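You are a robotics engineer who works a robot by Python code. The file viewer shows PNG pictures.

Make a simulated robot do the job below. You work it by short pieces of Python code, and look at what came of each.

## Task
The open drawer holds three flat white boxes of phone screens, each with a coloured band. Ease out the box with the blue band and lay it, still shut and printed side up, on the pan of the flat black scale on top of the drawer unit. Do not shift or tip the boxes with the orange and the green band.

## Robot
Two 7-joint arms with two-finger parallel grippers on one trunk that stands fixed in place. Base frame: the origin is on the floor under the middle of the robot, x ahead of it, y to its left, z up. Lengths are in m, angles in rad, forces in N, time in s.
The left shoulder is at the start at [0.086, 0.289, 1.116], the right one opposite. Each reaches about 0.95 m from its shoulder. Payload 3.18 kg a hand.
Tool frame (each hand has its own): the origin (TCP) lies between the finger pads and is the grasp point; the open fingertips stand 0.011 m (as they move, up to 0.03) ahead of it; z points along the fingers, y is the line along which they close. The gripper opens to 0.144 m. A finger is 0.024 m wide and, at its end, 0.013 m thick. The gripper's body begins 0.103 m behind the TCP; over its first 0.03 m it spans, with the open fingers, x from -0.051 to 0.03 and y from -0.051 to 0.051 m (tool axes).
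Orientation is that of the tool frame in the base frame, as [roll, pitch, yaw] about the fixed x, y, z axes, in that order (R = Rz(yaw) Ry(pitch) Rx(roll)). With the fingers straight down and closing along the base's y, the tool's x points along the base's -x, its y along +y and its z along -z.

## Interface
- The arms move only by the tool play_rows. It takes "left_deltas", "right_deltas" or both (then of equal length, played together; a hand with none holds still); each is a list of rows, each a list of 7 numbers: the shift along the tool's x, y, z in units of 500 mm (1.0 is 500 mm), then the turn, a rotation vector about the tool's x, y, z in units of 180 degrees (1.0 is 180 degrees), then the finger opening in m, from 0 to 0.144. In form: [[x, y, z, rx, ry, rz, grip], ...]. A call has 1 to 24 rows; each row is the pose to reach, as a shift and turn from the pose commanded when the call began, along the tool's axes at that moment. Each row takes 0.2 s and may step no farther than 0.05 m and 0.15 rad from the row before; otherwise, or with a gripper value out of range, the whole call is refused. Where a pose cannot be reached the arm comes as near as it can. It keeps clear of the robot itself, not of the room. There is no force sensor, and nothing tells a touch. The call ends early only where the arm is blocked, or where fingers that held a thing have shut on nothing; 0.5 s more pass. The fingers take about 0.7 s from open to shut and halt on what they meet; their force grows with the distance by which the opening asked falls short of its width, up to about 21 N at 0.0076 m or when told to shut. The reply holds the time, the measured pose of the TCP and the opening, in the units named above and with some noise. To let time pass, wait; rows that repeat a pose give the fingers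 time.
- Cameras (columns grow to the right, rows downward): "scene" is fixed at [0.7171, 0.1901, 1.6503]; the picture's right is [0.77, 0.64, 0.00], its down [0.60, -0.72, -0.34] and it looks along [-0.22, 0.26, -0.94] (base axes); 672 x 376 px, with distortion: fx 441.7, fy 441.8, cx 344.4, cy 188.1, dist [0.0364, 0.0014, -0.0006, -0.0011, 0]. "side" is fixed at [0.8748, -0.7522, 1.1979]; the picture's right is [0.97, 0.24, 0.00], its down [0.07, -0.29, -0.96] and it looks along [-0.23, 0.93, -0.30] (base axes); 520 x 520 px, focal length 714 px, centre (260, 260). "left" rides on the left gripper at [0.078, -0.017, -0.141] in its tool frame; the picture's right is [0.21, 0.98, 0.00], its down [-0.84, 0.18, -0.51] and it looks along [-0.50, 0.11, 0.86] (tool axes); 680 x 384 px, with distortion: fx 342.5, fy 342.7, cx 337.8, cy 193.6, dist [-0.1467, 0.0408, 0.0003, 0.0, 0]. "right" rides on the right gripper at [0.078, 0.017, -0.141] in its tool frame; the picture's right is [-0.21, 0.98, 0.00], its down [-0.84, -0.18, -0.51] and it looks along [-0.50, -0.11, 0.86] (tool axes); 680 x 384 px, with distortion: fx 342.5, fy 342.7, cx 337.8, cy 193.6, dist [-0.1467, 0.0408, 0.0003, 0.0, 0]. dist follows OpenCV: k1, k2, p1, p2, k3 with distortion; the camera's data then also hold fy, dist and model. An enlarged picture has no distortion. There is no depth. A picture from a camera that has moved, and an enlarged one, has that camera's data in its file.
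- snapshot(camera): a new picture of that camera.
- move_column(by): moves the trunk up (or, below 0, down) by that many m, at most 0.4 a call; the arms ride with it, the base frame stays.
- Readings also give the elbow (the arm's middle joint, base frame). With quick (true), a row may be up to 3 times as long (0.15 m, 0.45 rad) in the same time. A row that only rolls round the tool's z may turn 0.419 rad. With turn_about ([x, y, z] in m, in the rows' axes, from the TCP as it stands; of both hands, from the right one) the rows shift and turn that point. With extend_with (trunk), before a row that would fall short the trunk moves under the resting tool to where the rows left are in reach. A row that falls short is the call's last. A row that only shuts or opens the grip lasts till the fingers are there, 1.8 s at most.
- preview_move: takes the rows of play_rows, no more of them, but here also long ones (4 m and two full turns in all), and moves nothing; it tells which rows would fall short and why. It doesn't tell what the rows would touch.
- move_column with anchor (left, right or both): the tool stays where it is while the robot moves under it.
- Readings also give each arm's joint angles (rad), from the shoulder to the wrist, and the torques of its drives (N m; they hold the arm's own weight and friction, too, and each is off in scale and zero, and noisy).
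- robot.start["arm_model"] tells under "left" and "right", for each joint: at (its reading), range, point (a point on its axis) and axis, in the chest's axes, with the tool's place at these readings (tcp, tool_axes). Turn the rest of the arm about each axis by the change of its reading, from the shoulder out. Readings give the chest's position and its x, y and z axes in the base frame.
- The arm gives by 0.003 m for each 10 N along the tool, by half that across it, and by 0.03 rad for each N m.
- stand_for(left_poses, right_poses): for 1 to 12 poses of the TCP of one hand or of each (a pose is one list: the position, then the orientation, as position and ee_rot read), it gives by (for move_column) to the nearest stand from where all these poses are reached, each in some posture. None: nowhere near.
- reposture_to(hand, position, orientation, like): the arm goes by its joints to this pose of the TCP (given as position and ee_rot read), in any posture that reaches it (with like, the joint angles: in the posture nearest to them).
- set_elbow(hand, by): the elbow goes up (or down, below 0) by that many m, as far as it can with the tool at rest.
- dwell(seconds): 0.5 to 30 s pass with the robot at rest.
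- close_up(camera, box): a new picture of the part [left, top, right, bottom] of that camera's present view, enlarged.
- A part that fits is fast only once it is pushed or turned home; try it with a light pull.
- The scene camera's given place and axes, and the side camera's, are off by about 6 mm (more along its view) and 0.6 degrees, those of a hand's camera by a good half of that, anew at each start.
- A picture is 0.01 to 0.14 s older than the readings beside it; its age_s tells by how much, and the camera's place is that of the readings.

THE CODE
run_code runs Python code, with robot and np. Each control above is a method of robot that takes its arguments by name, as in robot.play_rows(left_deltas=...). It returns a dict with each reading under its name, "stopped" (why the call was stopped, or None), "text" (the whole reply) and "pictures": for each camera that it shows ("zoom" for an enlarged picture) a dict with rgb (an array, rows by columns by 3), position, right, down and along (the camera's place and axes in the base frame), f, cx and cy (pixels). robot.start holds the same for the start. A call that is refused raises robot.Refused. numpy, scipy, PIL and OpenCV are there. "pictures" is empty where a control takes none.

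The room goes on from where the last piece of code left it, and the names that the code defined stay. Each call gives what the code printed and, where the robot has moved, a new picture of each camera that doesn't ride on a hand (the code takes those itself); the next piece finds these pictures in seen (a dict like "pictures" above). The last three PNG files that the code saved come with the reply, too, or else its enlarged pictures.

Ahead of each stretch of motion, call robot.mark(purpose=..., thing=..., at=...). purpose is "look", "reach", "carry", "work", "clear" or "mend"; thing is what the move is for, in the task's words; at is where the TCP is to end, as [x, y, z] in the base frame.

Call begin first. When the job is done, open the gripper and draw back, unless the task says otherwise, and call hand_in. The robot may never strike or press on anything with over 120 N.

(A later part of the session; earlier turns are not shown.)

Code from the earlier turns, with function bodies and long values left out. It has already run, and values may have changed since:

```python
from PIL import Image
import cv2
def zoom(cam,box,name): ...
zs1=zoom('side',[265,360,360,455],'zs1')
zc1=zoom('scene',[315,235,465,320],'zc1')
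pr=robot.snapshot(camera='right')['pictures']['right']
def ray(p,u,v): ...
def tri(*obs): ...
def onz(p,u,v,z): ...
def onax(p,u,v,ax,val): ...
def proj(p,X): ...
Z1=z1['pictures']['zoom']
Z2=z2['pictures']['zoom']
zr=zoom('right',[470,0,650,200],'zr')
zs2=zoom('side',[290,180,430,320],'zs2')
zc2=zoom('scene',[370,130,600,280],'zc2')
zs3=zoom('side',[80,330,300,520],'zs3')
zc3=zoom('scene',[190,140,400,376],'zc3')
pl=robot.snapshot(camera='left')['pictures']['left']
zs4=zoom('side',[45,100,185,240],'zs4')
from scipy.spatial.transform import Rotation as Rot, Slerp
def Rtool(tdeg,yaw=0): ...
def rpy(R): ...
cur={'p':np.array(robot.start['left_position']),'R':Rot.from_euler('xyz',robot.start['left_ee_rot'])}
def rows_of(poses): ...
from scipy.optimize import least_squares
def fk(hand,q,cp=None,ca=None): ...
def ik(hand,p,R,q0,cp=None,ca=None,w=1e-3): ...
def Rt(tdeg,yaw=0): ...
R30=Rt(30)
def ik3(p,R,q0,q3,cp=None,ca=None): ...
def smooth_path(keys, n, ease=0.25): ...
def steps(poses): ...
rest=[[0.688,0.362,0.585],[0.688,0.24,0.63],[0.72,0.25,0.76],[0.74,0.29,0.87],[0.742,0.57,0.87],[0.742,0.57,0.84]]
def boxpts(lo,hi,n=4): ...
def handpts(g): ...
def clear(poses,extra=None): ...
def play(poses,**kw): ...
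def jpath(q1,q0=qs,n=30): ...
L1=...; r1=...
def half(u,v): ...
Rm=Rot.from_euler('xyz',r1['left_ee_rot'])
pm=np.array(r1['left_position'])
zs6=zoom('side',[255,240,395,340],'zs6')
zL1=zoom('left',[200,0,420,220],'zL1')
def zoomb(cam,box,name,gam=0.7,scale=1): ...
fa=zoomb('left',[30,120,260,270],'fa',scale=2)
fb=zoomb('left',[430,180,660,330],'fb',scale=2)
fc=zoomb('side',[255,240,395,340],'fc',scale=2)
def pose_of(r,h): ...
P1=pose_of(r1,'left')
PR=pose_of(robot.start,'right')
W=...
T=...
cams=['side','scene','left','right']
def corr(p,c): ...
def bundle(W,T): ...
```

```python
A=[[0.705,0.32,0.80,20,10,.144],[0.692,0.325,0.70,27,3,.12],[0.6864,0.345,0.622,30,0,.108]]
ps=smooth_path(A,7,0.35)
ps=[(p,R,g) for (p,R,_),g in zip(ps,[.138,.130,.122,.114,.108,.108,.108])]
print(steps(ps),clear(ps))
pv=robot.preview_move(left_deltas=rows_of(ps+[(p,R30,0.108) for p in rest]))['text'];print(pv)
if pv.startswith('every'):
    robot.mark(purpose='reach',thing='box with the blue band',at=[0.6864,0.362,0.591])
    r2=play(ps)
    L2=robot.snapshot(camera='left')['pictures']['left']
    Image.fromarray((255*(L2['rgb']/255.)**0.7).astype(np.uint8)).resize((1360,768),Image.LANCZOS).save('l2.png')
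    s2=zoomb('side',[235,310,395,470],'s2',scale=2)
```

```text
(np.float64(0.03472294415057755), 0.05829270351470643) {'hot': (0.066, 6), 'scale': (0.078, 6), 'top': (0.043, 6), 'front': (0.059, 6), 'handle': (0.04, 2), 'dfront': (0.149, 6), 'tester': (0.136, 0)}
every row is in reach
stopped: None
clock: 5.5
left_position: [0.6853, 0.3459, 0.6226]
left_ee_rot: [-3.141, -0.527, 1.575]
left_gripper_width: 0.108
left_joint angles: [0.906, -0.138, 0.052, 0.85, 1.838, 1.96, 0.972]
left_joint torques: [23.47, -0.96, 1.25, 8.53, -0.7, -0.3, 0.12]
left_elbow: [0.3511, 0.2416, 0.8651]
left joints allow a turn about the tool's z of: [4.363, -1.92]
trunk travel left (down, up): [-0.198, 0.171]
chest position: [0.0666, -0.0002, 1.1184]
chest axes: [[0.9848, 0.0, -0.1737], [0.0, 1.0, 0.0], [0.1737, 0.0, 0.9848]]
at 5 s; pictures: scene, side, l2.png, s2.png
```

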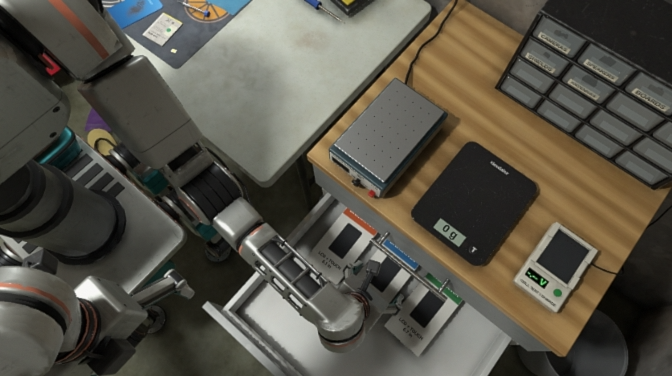

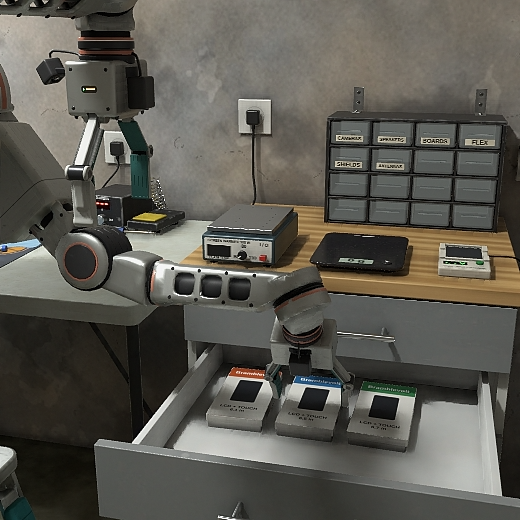

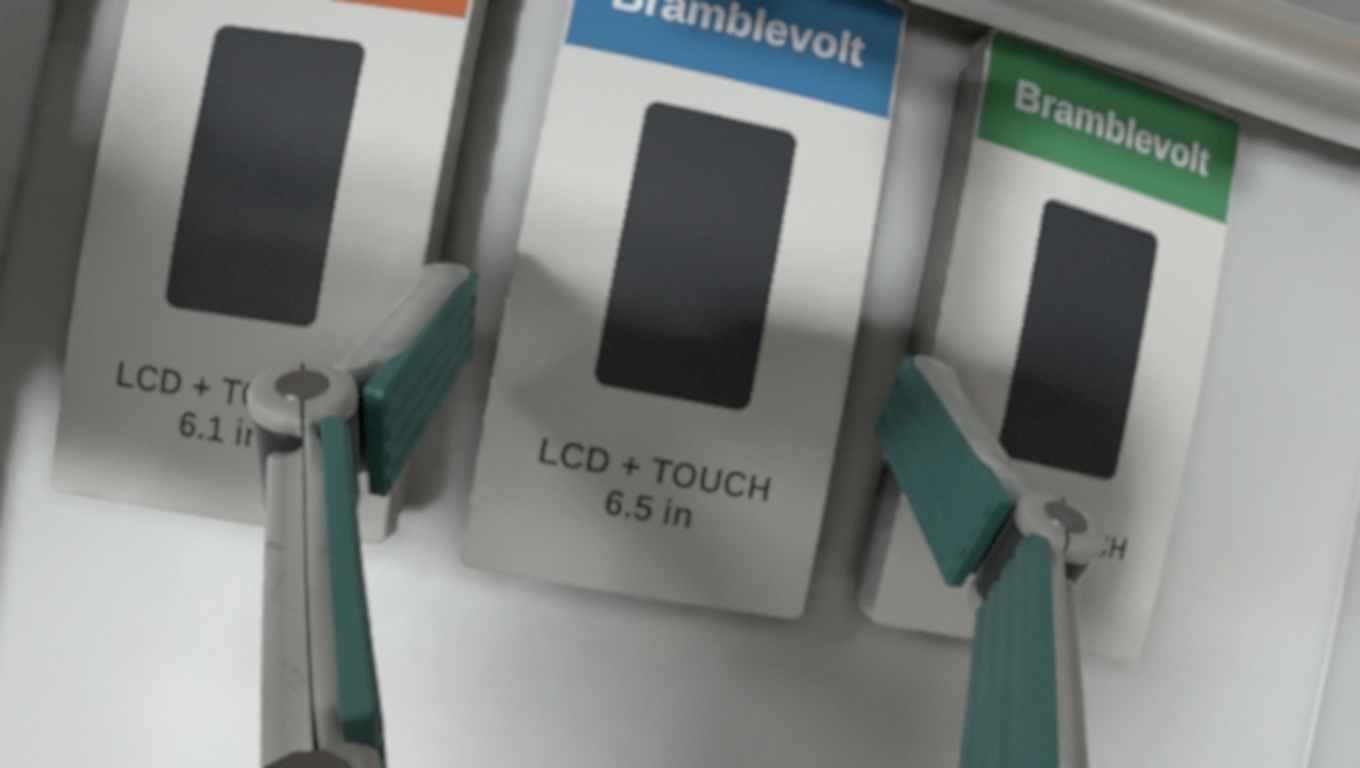

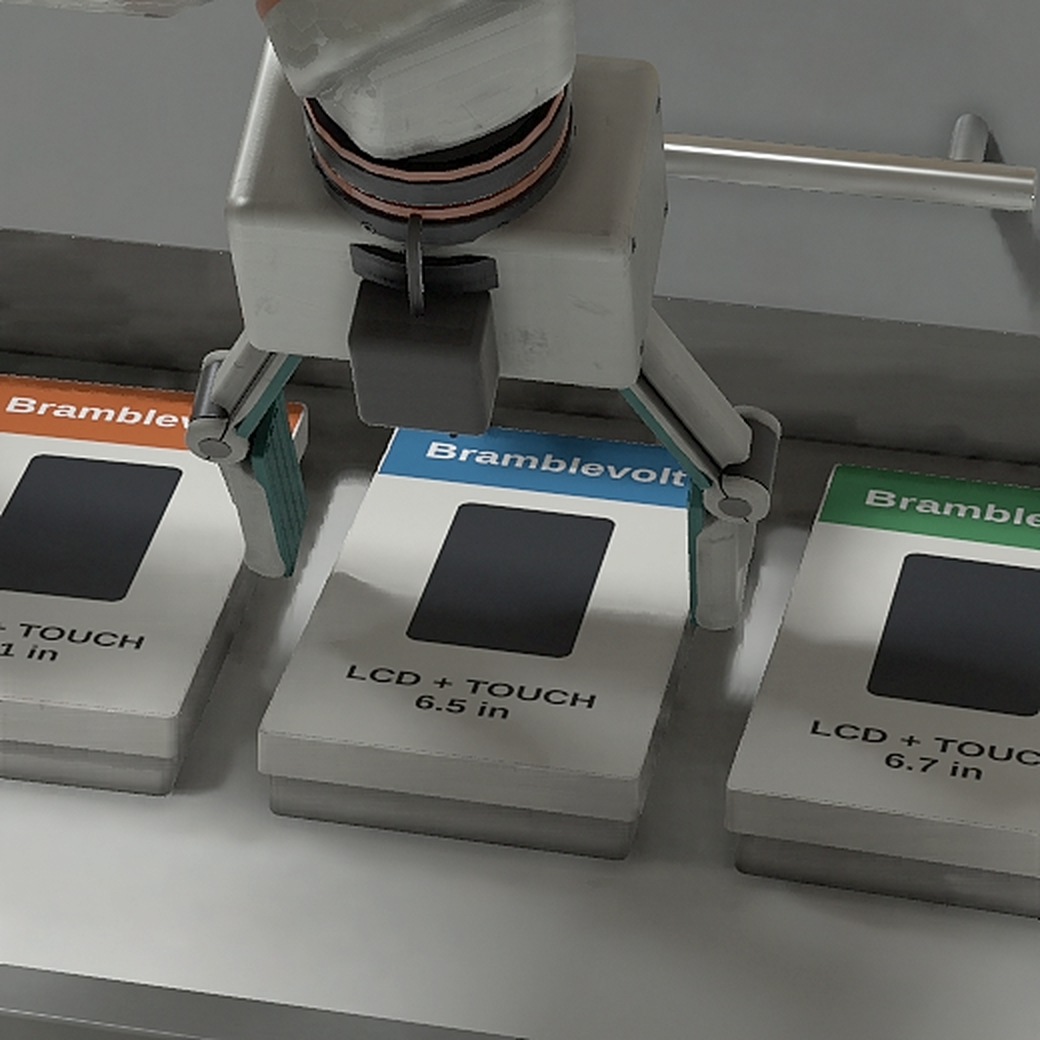

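```python
W2={k:list(v) for k,v in W.items()}
for n,uv in dict(bFL=(461,566),bFR=(803,619),bandL=(567,42),bandR=(888,118),oFR=(385,543),oFL=(50,490),gFL=(872,623)).items():
    W2[n].append(('left',L2,*half(*uv),1.0))
C,Xs=bundle(W2,T)
L2c=corr(L2,C['left']);s2c=corr(s2,C['side'])
zt=np.mean([Xs[k][2] for k in('bFL','bFR','bandL','bandR')]);print('top',zt)
for n,uv in dict(bL1=(519,250),bL2=(486,420),bR1=(862,300),bR2=(833,460),oR1=(464,17),oR2=(424,250),gL1=(977,137),gL2=(937,340),bBR=(906,3)).items(): print(n,onz(L2c,*half(*uv),zt))
P2=pose_of(r2,'left')
for n,a,b in (('Ltip low',(473,358),(293,577)),('Rtip low',(876,428),(691,625))):
    X,e=tri((L2c,*half(*a)),(s2c,*half(*b)));print(n,X,e,P2[1].inv().apply(X-P2[0]).round(4))
yf=Xs['bFL'][1]
for uv in [(440,751),(440,790)]: print(onax(s2c,*half(*uv),1,yf))
for uv in [(440,836),(270,812),(630,858)]: print(onax(s2c,*half(*uv),1,yf+0.003))
```

```text
left tip -1 -1 [-0.5 -1.5]
side kn -1 -1 [1.8 0. ]
side [-0.0011  0.004  -0.005   0.006  -0.0065 -0.0015]
scene [-0.0001  0.0047 -0.0043  0.0069  0.003   0.0031]
left [-0.0018 -0.0057  0.0092  0.0048 -0.0042 -0.0009]
right [-0.0008 -0.0006 -0.0009 -0.0049 -0.0034 -0.0009]
g [ 0.0119  0.0105 -0.0475  0.0127  0.0861 -0.0504  0.0725] cost 32.17975590020167
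oFL [0.5136 0.2871 0.584 ]
oFR [0.6131 0.2909 0.5831]
bFL [0.6351 0.2885 0.584 ]
bFR [0.735  0.2886 0.5839]
gFL [0.7566 0.2902 0.5832]
gFR [0.856  0.2873 0.584 ]
bandL [0.6359 0.4396 0.5849]
bandR [0.7336 0.4398 0.5844]
hL [0.6202 0.3992 0.7099]
hR [0.8195 0.4015 0.709 ]
dFL [0.7097 0.4716 0.8188]
dFR [0.7705 0.472  0.8195]
dBR [0.7701 0.4968 0.8192]
T [0.7946 0.4855 0.8216]
logo [0.7396 0.6606 0.8192]
dro [0.4221 0.0605 0.6447]
top 0.5842966835231143
bL1 [0.635  0.3781 0.5843]
bL2 [0.6349 0.3302 0.5843]
bR1 [0.7339 0.3838 0.5843]
bR2 [0.7339 0.3365 0.5843]
oR1 [0.6055 0.4416 0.5843]
oR2 [0.6091 0.3732 0.5843]
gL1 [0.7623 0.4416 0.5843]
gL2 [0.7593 0.377  0.5843]
bBR [0.7331 0.4783 0.5843]
Ltip low [0.6312 0.3464 0.5988] [0.0001, 0.0001] [-0.0113 -0.0541  0.021 ]
Rtip low [0.7393 0.3478 0.598 ] [0.0001, 0.0001] [-0.0109  0.054   0.0221]
[0.6832 0.2885 0.5855]
[0.6834 0.2885 0.5743]
[0.6831 0.2915 0.5591]
[0.6379 0.2915 0.5595]
[0.7326 0.2915 0.5599]
at 5 s; pictures: none, as the robot has not moved
```

```python
pg=np.array([0.686,0.371,0.5905])
ps=[(cur['p']+(pg-cur['p'])*u,R30,0.108) for u in (0.25,0.55,0.82,1.0)]+[(pg,R30,0.085)]
print(clear(ps))
robot.mark(purpose='reach',thing='box with the blue band',at=pg.tolist())
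r3=play(ps)
L3=robot.snapshot(camera='left')['pictures']['left']
Image.fromarray((255*(L3['rgb']/255.)**0.7).astype(np.uint8)).resize((1360,768),Image.LANCZOS).save('l3.png')
s3=zoomb('side',[235,310,395,470],'s3',scale=2)
```

```text
{'hot': (0.054, 4), 'scale': (0.061, 4), 'top': (0.018, 3), 'front': (0.029, 3), 'handle': (0.034, 4), 'dfront': (0.151, 0), 'tester': (0.19, 3)}
stopped: None
clock: 7.1
left_position: [0.6851, 0.3712, 0.5923]
left_ee_rot: [-3.141, -0.528, 1.574]
left_gripper_width: 0.1002
left_joint angles: [0.915, -0.103, 0.094, 0.747, 1.904, 1.817, 1.058]
left_joint torques: [24.91, -0.05, 0.83, 8.21, -0.6, -0.02, 0.13]
left_elbow: [0.351, 0.2522, 0.8712]
left joints allow a turn about the tool's z of: [4.363, -1.92]
trunk travel left (down, up): [-0.198, 0.171]
chest position: [0.0667, -0.0002, 1.1184]
chest axes: [[0.9848, 0.0, -0.1738], [0.0, 1.0, 0.0], [0.1738, 0.0, 0.9848]]
at 7 s; pictures: scene, side, l3.png, s3.png
```

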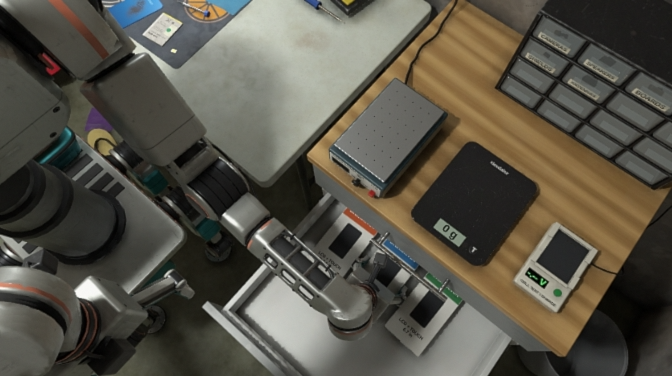

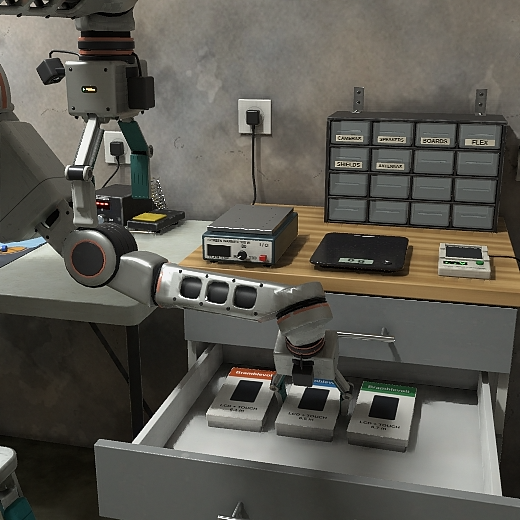

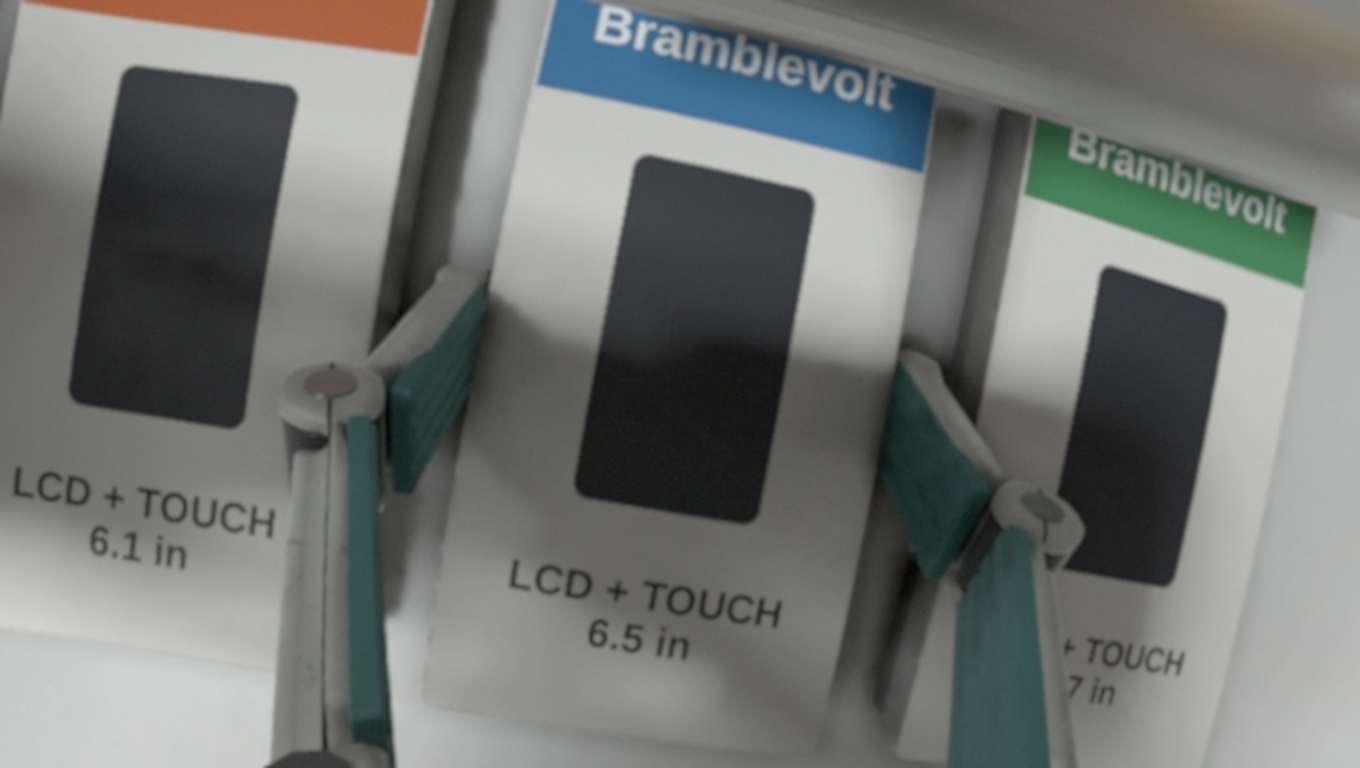

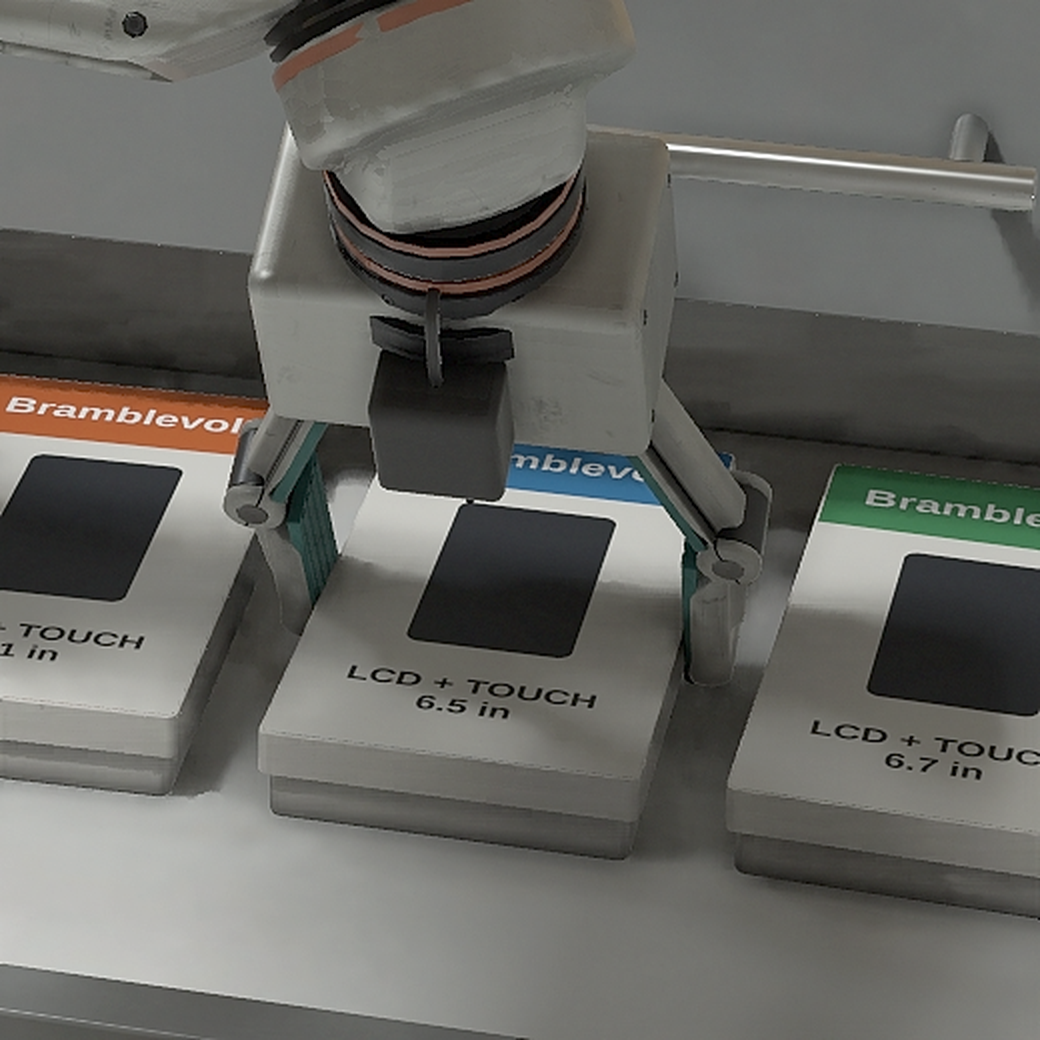

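```python
ps=[(pg+d,R30,0.085) for d in np.array([[0,-0.002,0.004],[0,-0.012,0.007],[0,-0.028,0.007],[0,-0.042,0.007],[0,-0.05,0.007]])]
robot.mark(purpose='carry',thing='box with the blue band',at=[0.740,0.58,0.851])
r4=play(ps)
L4=robot.snapshot(camera='left')['pictures']['left']
Image.fromarray((255*(L4['rgb']/255.)**0.7).astype(np.uint8)).resize((1360,768),Image.LANCZOS).save('l4.png')
s4=zoomb('side',[235,310,395,470],'s4',scale=2)
```

```text
stopped: None
clock: 8.7
left_position: [0.6855, 0.3214, 0.5972]
left_ee_rot: [3.141, -0.527, 1.573]
left_gripper_width: 0.1002
left_joint angles: [0.929, -0.159, 0.031, 0.723, 1.883, 1.874, 1.105]
left_joint torques: [25.63, -2.43, 0.66, 8.28, -0.85, -0.09, 0.1]
left_elbow: [0.3535, 0.2325, 0.8728]
left joints allow a turn about the tool's z of: [4.363, -1.92]
trunk travel left (down, up): [-0.198, 0.171]
chest position: [0.0665, -0.0002, 1.1188]
chest axes: [[0.985, 0.0, -0.1727], [0.0, 1.0, 0.0], [0.1727, 0.0, 0.985]]
at 9 s; pictures: scene, side, l4.png, s4.png
```

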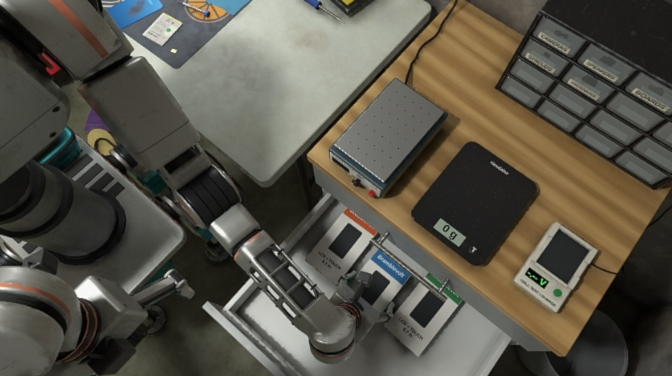

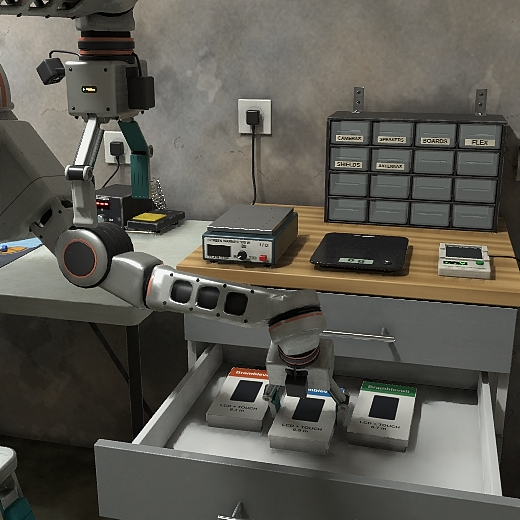

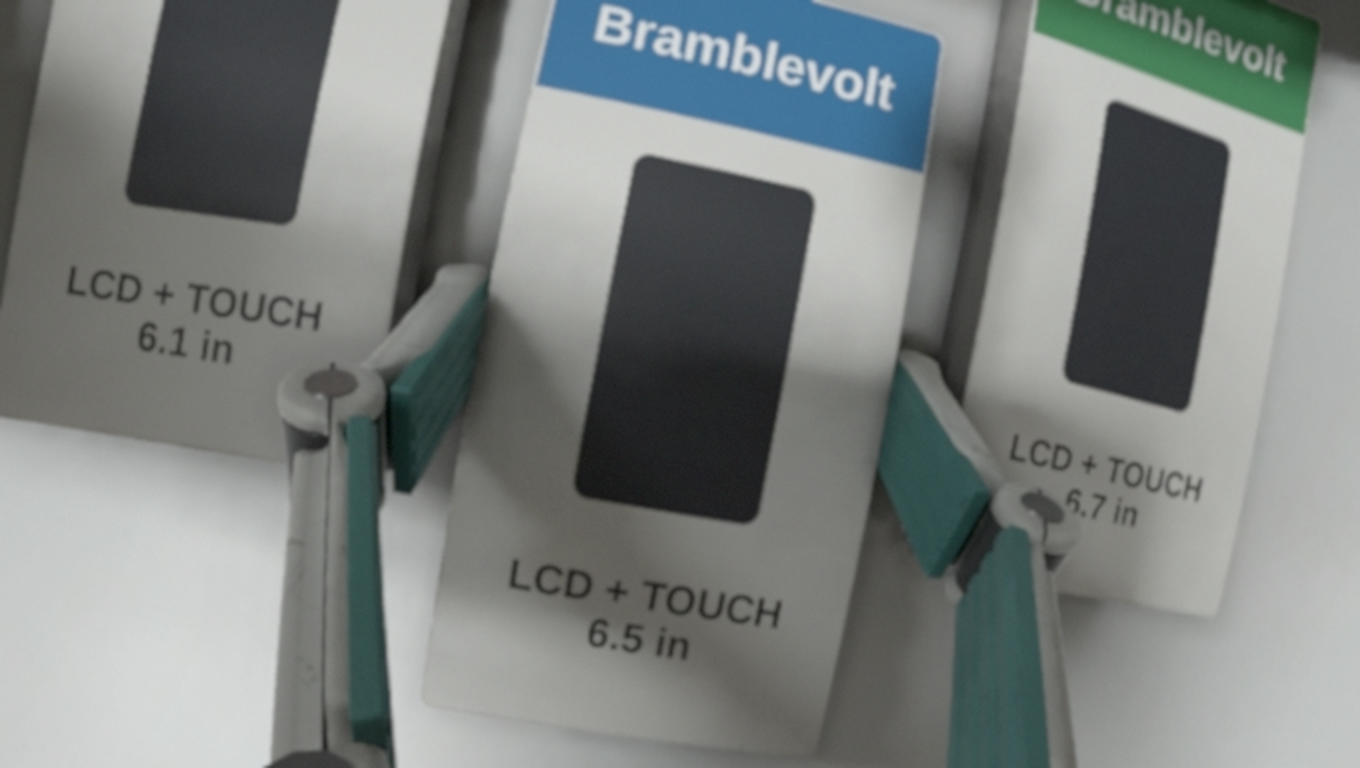

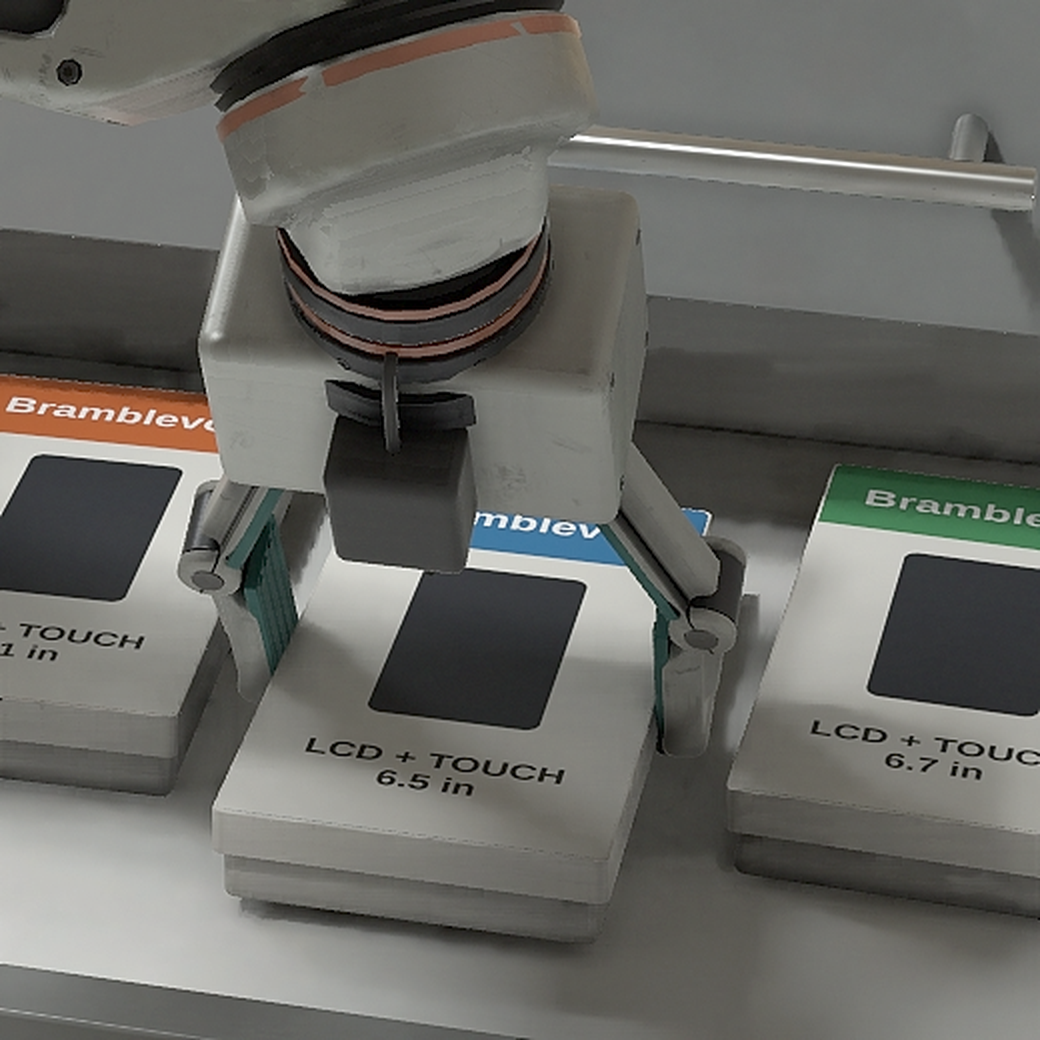

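```python
zc2c=corr(zc2,C['scene']);zs2c=corr(zs2,C['side'])
for n,uv in dict(left1=(157,196),left2=(283,40),back1=(322,34),back2=(460,130),right1=(465,160),right2=(333,334),front1=(160,225),front2=(304,337)).items(): print(n,onz(zc2c,*uv,0.819))
s4c=corr(s4,C['side']);L4c=corr(L4,C['left']);P4=pose_of(r4,'left')
for n,a,b in (('FL',(421,703),(212,812)),('FR',(817,757),(610,863)),('BR',(942,36),(713,510))):
    X,e=tri((L4c,*half(*a)),(s4c,*half(*b)));print(n,X,e,(X-P4[0]).round(4))
yf=0.2385
for uv in [(400,836),(400,877)]: print(onax(s4c,*half(*uv),1,yf))
for uv in [(400,919)]: print(onax(s4c,*half(*uv),1,yf+0.003))
BOX=R30.inv().apply(boxpts([-.051,-.084,-.033],[.05,.107,-.007],8))
c0=list(cur['p'])
K=[c0+[30,0,.085],[0.686,0.285,0.612,30,0,.085],[0.690,0.258,0.66,30,0,.085],[0.712,0.26,0.745,30,0,.085],[0.735,0.285,0.845,30,0,.085],[0.740,0.36,0.888,30,0,.085],[0.740,0.50,0.888,30,0,.085],[0.740,0.574,0.868,30,0,.085]]
ps=smooth_path(K,20,0.2);print(steps(ps),clear(ps),clear(ps,BOX),sep='\n')
print(robot.preview_move(left_deltas=rows_of(ps+[([0.74,0.574,0.85],R30,.085)]))['text'])
```

```text
left1 [0.6554 0.4788 0.819 ]
left2 [0.6549 0.6545 0.819 ]
back1 [0.6767 0.6797 0.819 ]
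back2 [0.8096 0.679  0.819 ]
right1 [0.8261 0.6595 0.819 ]
right2 [0.8222 0.4758 0.819 ]
front1 [0.6714 0.4613 0.819 ]
front2 [0.8067 0.46   0.819 ]
FL [0.6358 0.2377 0.5899] [0.0006, 0.0006] [-0.0497 -0.0837 -0.0073]
FR [0.7354 0.2379 0.5904] [0.0003, 0.0003] [ 0.0499 -0.0835 -0.0068]
BR [0.7342 0.4254 0.5922] [0.0006, 0.0006] [ 0.0487  0.104  -0.005 ]
[0.6828 0.2385 0.5898]
[0.6829 0.2385 0.5783]
[0.6825 0.2415 0.5646]
(np.float64(0.03796157367650438), 0.0)
{'hot': (0.062, 13), 'scale': (0.019, 19), 'top': (0.039, 19), 'front': (0.069, 19), 'handle': (0.076, 0), 'dfront': (0.088, 2), 'tester': (0.068, 19)}
{'hot': (0.073, 10), 'scale': (0.015, 19), 'top': (0.03, 9), 'front': (0.054, 8), 'handle': (0.025, 6), 'dfront': (0.079, 4), 'tester': (0.08, 19)}
every row is in reach
at 9 s; pictures: scene, side
```

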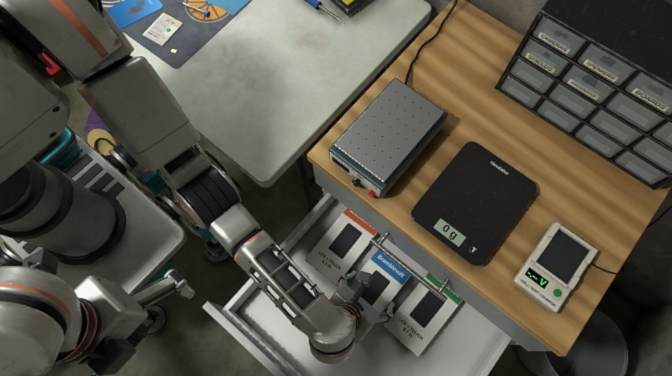

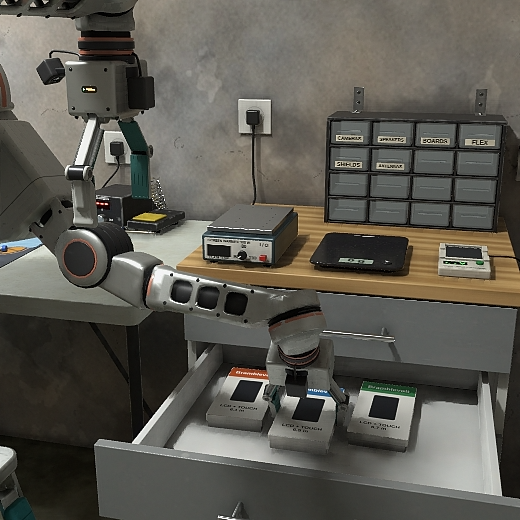

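```python
K=[c0+[30,0,.085],[0.686,0.283,0.612,30,0,.085],[0.690,0.254,0.66,30,0,.085],[0.714,0.256,0.745,30,0,.085],[0.736,0.283,0.845,30,0,.085],[0.738,0.36,0.89,30,0,.085],[0.737,0.50,0.888,30,0,.085],[0.737,0.572,0.868,30,0,.085]]
ps=smooth_path(K,20,0.2);print(steps(ps),clear(ps),clear(ps,BOX),sep='\n')
pv=robot.preview_move(left_deltas=rows_of(ps+[([0.737,0.572,0.85],R30,.085)]))['text'];print(pv)
if pv.startswith('every'):
    robot.mark(purpose='carry',thing='box with the blue band',at=[0.737,0.572,0.851])
    r5=play(ps)
    L5=robot.snapshot(camera='left')['pictures']['left']
    Image.fromarray((255*(L5['rgb']/255.)**0.7).astype(np.uint8)).resize((1360,768),Image.LANCZOS).save('l5.png')
    s5=zoomb('side',[295,170,425,300],'s5',scale=2)
```

```text
(np.float64(0.038397407998990586), 0.0)
{'hot': (0.059, 16), 'scale': (0.019, 19), 'top': (0.039, 19), 'front': (0.069, 19), 'handle': (0.075, 0), 'dfront': (0.086, 2), 'tester': (0.071, 19)}
{'hot': (0.071, 19), 'scale': (0.015, 19), 'top': (0.032, 9), 'front': (0.054, 0), 'handle': (0.029, 6), 'dfront': (0.075, 4), 'tester': (0.083, 19)}
every row is in reach
stopped: None
clock: 13.2
left_position: [0.7378, 0.5718, 0.869]
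left_ee_rot: [3.14, -0.525, 1.573]
left_gripper_width: 0.1002
left_joint angles: [1.328, 0.157, 0.246, 0.778, 1.714, 2.152, 0.389]
left_joint torques: [28.15, 4.07, 0.36, 8.91, -0.76, -0.55, 0.11]
left_elbow: [0.425, 0.3547, 0.9973]
left joints allow a turn about the tool's z of: [3.491, -2.618]
trunk travel left (down, up): [-0.198, 0.171]
chest position: [0.0667, -0.0001, 1.1186]
chest axes: [[0.9849, 0.0, -0.1734], [0.0, 1.0, 0.0], [0.1734, 0.0001, 0.9849]]
at 13 s; pictures: scene, side, l5.png, s5.png
```

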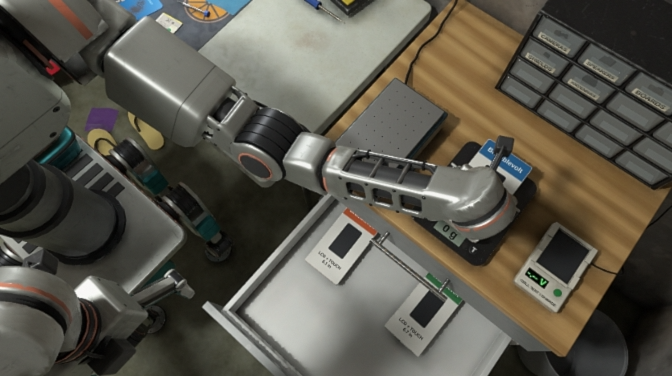

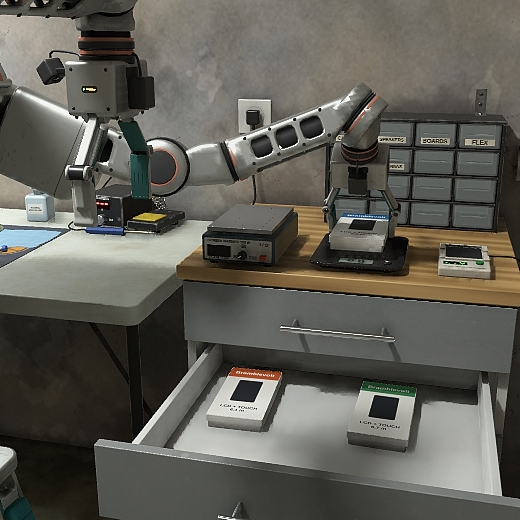

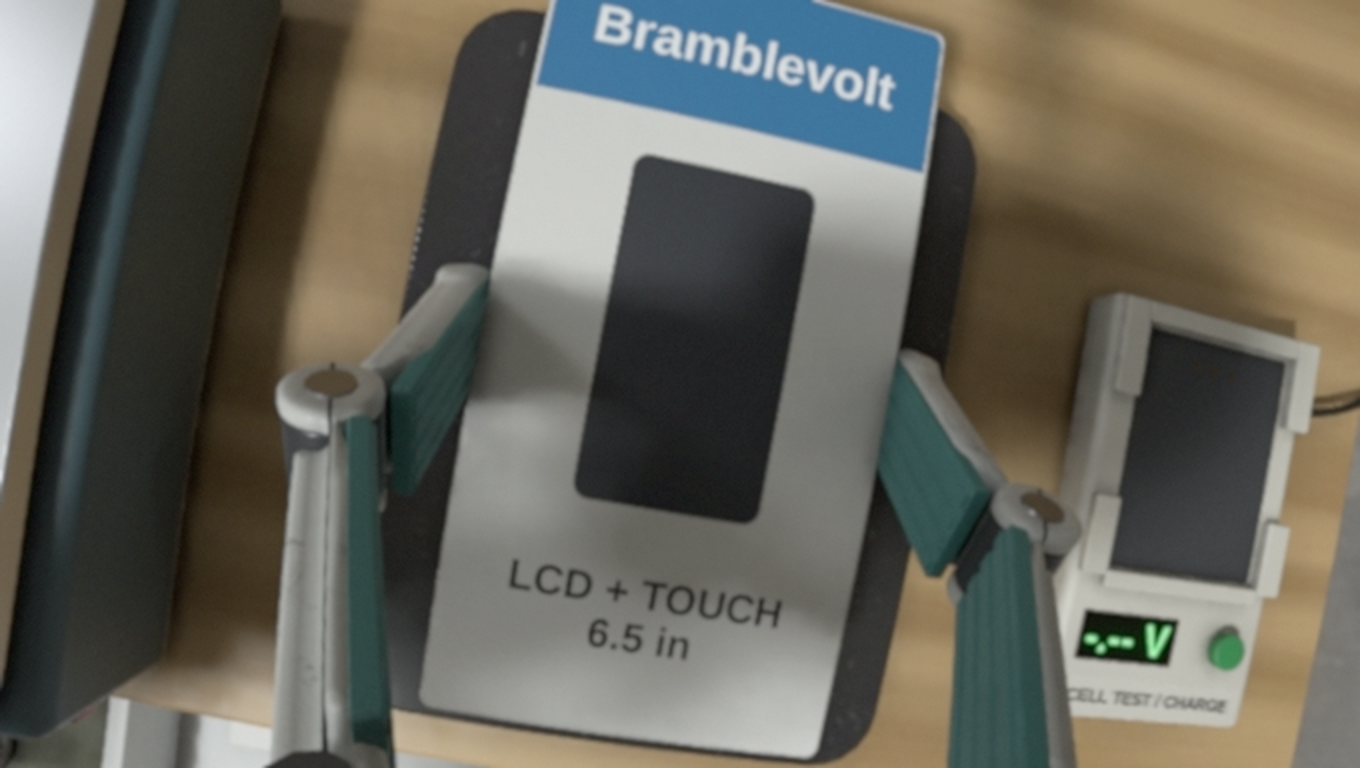

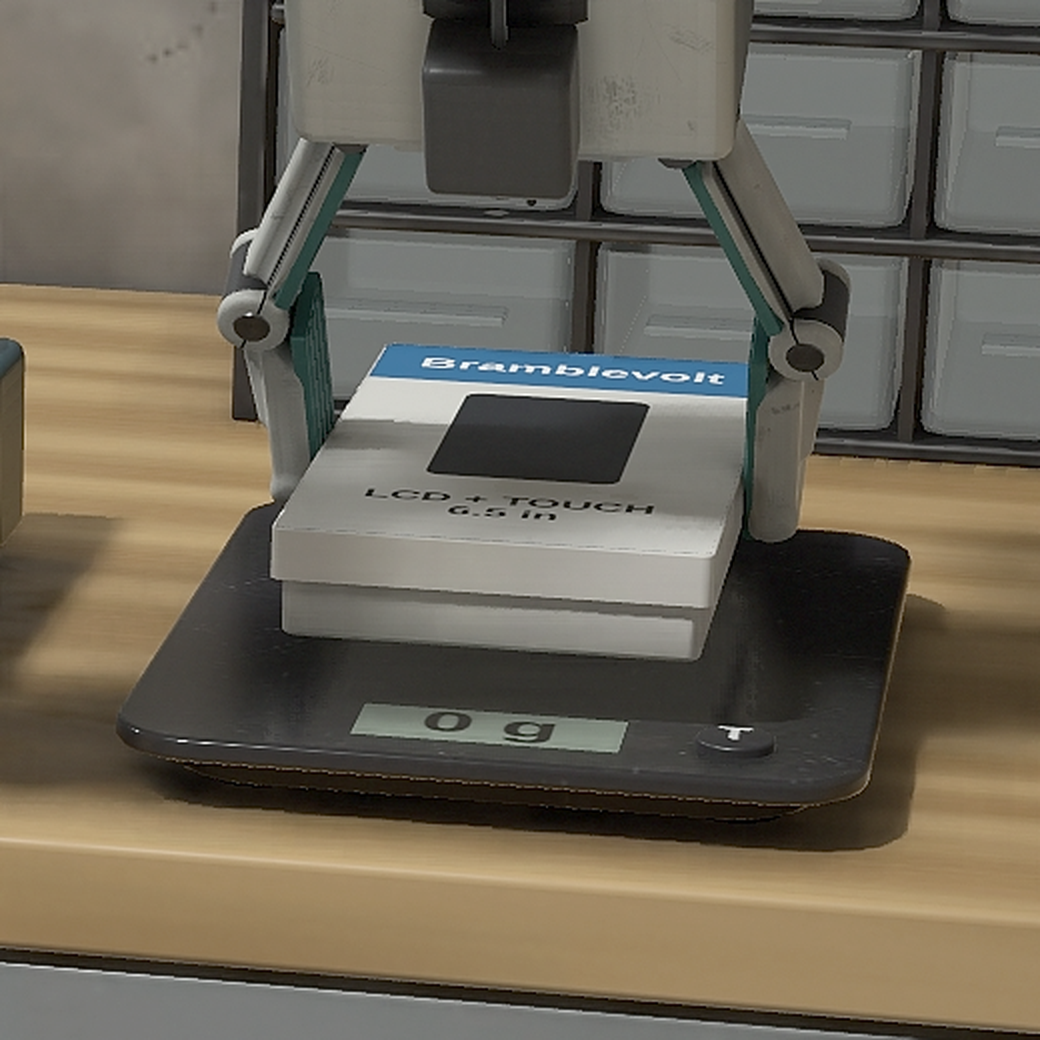

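```python
s5c=corr(s5,C['side']);L5c=corr(L5,C['left']);P5=pose_of(r5,'left')
yf=P5[0][1]-0.0835
for uv in [(271,529),(712,558)]: print('top',onax(s5c,*half(*uv),1,yf))
for uv in [(282,632),(490,646),(698,660)]: print('bot',onax(s5c,*half(*uv),1,yf+0.003))
for uv in [(364,704),(629,720),(349,735),(619,753),(696,742),(775,746)]: print('pan',onz(s5c,*half(*uv),0.819))
for uv in [(455,65),(402,320),(974,190),(878,690),(525,10),(945,112),(810,765)]: print('L',onz(L5c,*half(*uv),0.819))
```

```text
top [0.6882 0.4883 0.8614]
top [0.7873 0.4883 0.8612]
bot [0.6909 0.4913 0.8364]
bot [0.7385 0.4913 0.8365]
bot [0.7852 0.4913 0.8365]
pan [0.7095 0.4969 0.819 ]
pan [0.7698 0.499  0.819 ]
pan [0.7097 0.4718 0.819 ]
pan [0.7701 0.4728 0.819 ]
pan [0.7861 0.4854 0.819 ]
pan [0.8035 0.4867 0.819 ]
L [0.6578 0.6568 0.819 ]
L [0.6584 0.5791 0.819 ]
L [0.8236 0.6546 0.819 ]
L [0.8225 0.4914 0.819 ]
L [0.6745 0.6782 0.819 ]
L [0.8098 0.6776 0.819 ]
L [0.8055 0.4638 0.819 ]
at 13 s; pictures: none, as the robot has not moved
```

```python
pp=np.array([0.735,0.574,0.850])
ps=[([0.7355,0.5735,0.861],R30,.085),([0.735,0.574,0.855],R30,.085),([0.735,0.574,0.852],R30,.085),(pp,R30,.085)]
robot.mark(purpose='carry',thing='box with the blue band',at=pp.tolist())
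r6=play(ps)
s6=zoomb('side',[295,170,425,300],'s6',scale=2)
```

```text
stopped: None
clock: 14.3
left_position: [0.7363, 0.5745, 0.852]
left_ee_rot: [3.141, -0.527, 1.573]
left_gripper_width: 0.1002
left_joint angles: [1.3, 0.155, 0.26, 0.784, 1.733, 2.115, 0.417]
left_joint torques: [27.6, 4.08, 0.44, 7.97, -0.25, -0.15, 0.15]
left_elbow: [0.4217, 0.3525, 0.9889]
left joints allow a turn about the tool's z of: [3.491, -2.443]
trunk travel left (down, up): [-0.198, 0.171]
chest position: [0.0664, -0.0003, 1.1187]
chest axes: [[0.9849, 0.0, -0.1729], [0.0, 1.0, 0.0001], [0.1729, -0.0001, 0.9849]]
at 14 s; pictures: scene, side, s6.png
```

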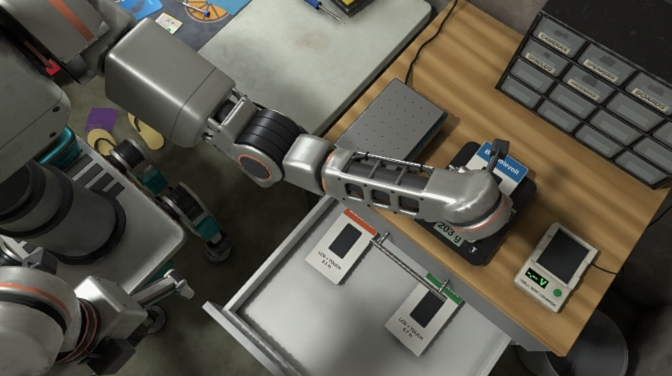

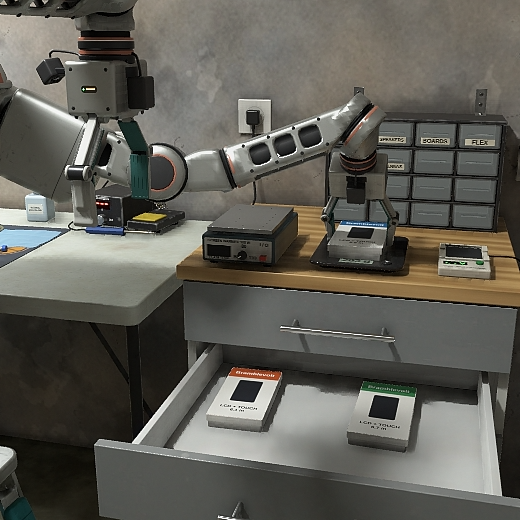

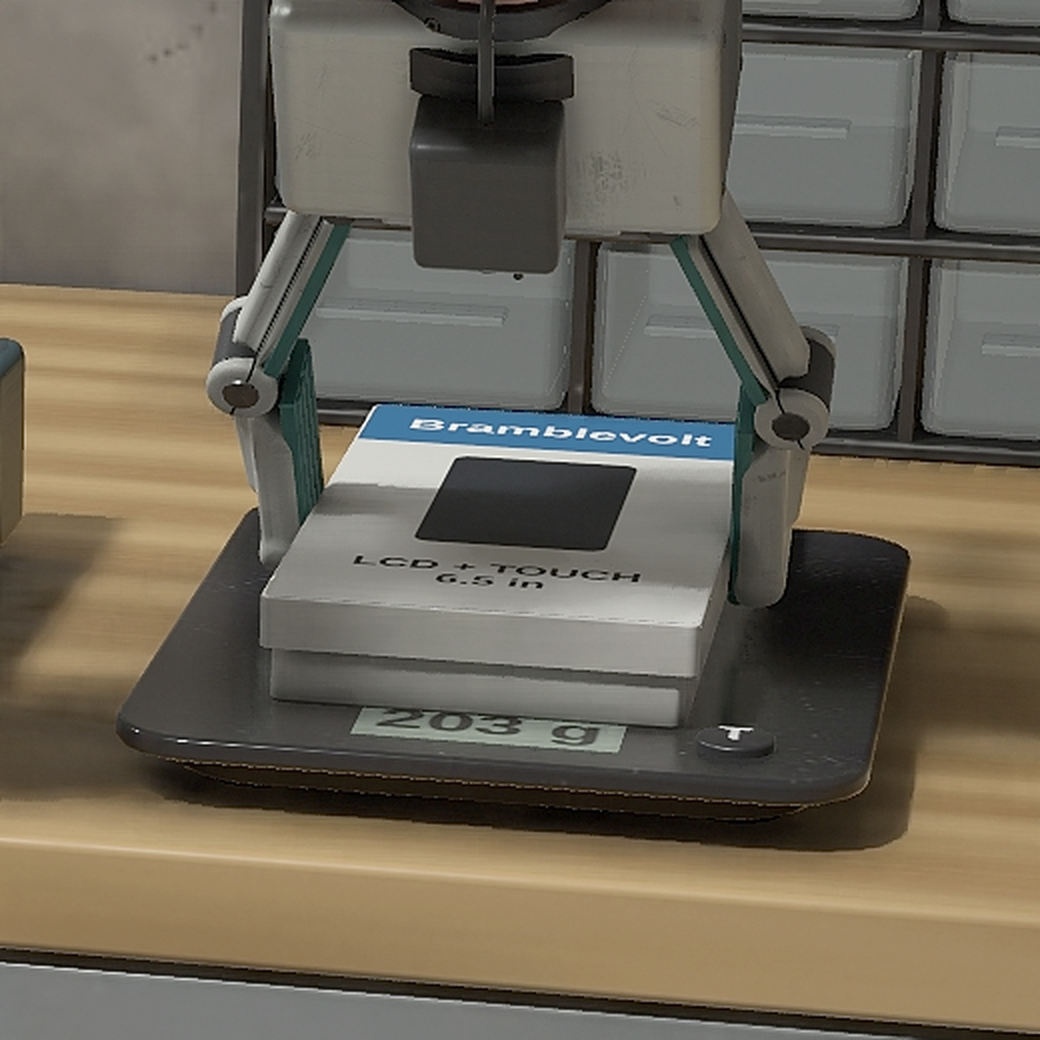

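```python
ps=[(pp,R30,0.125)]+[(pp+d,R30,g) for d,g in zip(np.array([[0,-0.004,0.012],[0,-0.016,0.036],[0,-0.038,0.064],[0,-0.068,0.086],[0,-0.098,0.100],[0,-0.115,0.105]]),[.135,.144,.144,.144,.144,.144])]
pv=robot.preview_move(left_deltas=rows_of(ps))['text'];print(pv,steps(ps),clear(ps))
if pv.startswith('every'):
    robot.mark(purpose='clear',thing='box with the blue band',at=ps[-1][0].tolist())
    r7=play(ps)
    s7=zoomb('side',[295,170,425,300],'s7',scale=2)
    Z2b=robot.close_up(camera='side',box=[180,280,440,480])['pictures']['zoom']
    Z1b=robot.close_up(camera='scene',box=[285,185,485,370])['pictures']['zoom']
    Image.fromarray(np.hstack([Z2['rgb'],Z2b['rgb']])).save('cmp_side.png')
    Image.fromarray(np.hstack([Z1['rgb'],Z1b['rgb']])).save('cmp_scene.png')
    for n,(a,b,(x0,y0,x1,y1)) in dict(orange_side=(Z2,Z2b,(70,235,190,335)),green_side=(Z2,Z2b,(350,262,465,372)),orange_scene=(Z1,Z1b,(190,70,295,185)),green_scene=(Z1,Z1b,(355,225,450,330))).items():
        m=cv2.matchTemplate(cv2.cvtColor(b['rgb'],cv2.COLOR_RGB2GRAY)[y0-10:y1+10,x0-10:x1+10],cv2.cvtColor(a['rgb'],cv2.COLOR_RGB2GRAY)[y0:y1,x0:x1],cv2.TM_CCOEFF_NORMED)
        _,v,_,l=cv2.minMaxLoc(m);print(n,round(v,3),l[0]-10,l[1]-10)
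```

```text
every row is in reach (np.float64(0.037202150475476495), 0.0) {'hot': (0.028, 2), 'scale': (0.001, 0), 'top': (0.021, 0), 'front': (0.051, 0), 'handle': (0.173, 0), 'dfront': (0.454, 6), 'tester': (0.048, 1)}
stopped: None
clock: 16.8
left_position: [0.7349, 0.4569, 0.955]
left_ee_rot: [3.141, -0.525, 1.573]
left_gripper_width: 0.1441
left_joint angles: [1.401, -0.054, 0.269, 0.934, 1.257, 2.532, 0.096]
left_joint torques: [28.86, 1.04, -0.49, 6.9, -0.74, -0.45, 0.12]
left_elbow: [0.4412, 0.2743, 1.0202]
left joints allow a turn about the tool's z of: [2.793, -2.967]
trunk travel left (down, up): [-0.198, 0.171]
chest position: [0.0665, -0.0002, 1.1187]
chest axes: [[0.9849, 0.0, -0.173], [0.0, 1.0, 0.0], [0.173, 0.0, 0.9849]]
orange_side 0.932 0 0
green_side 0.999 0 0
orange_scene 0.566 0 0
green_scene 0.974 0 0
at 17 s; pictures: scene, side, s7.png, cmp_side.png, cmp_scene.png
```

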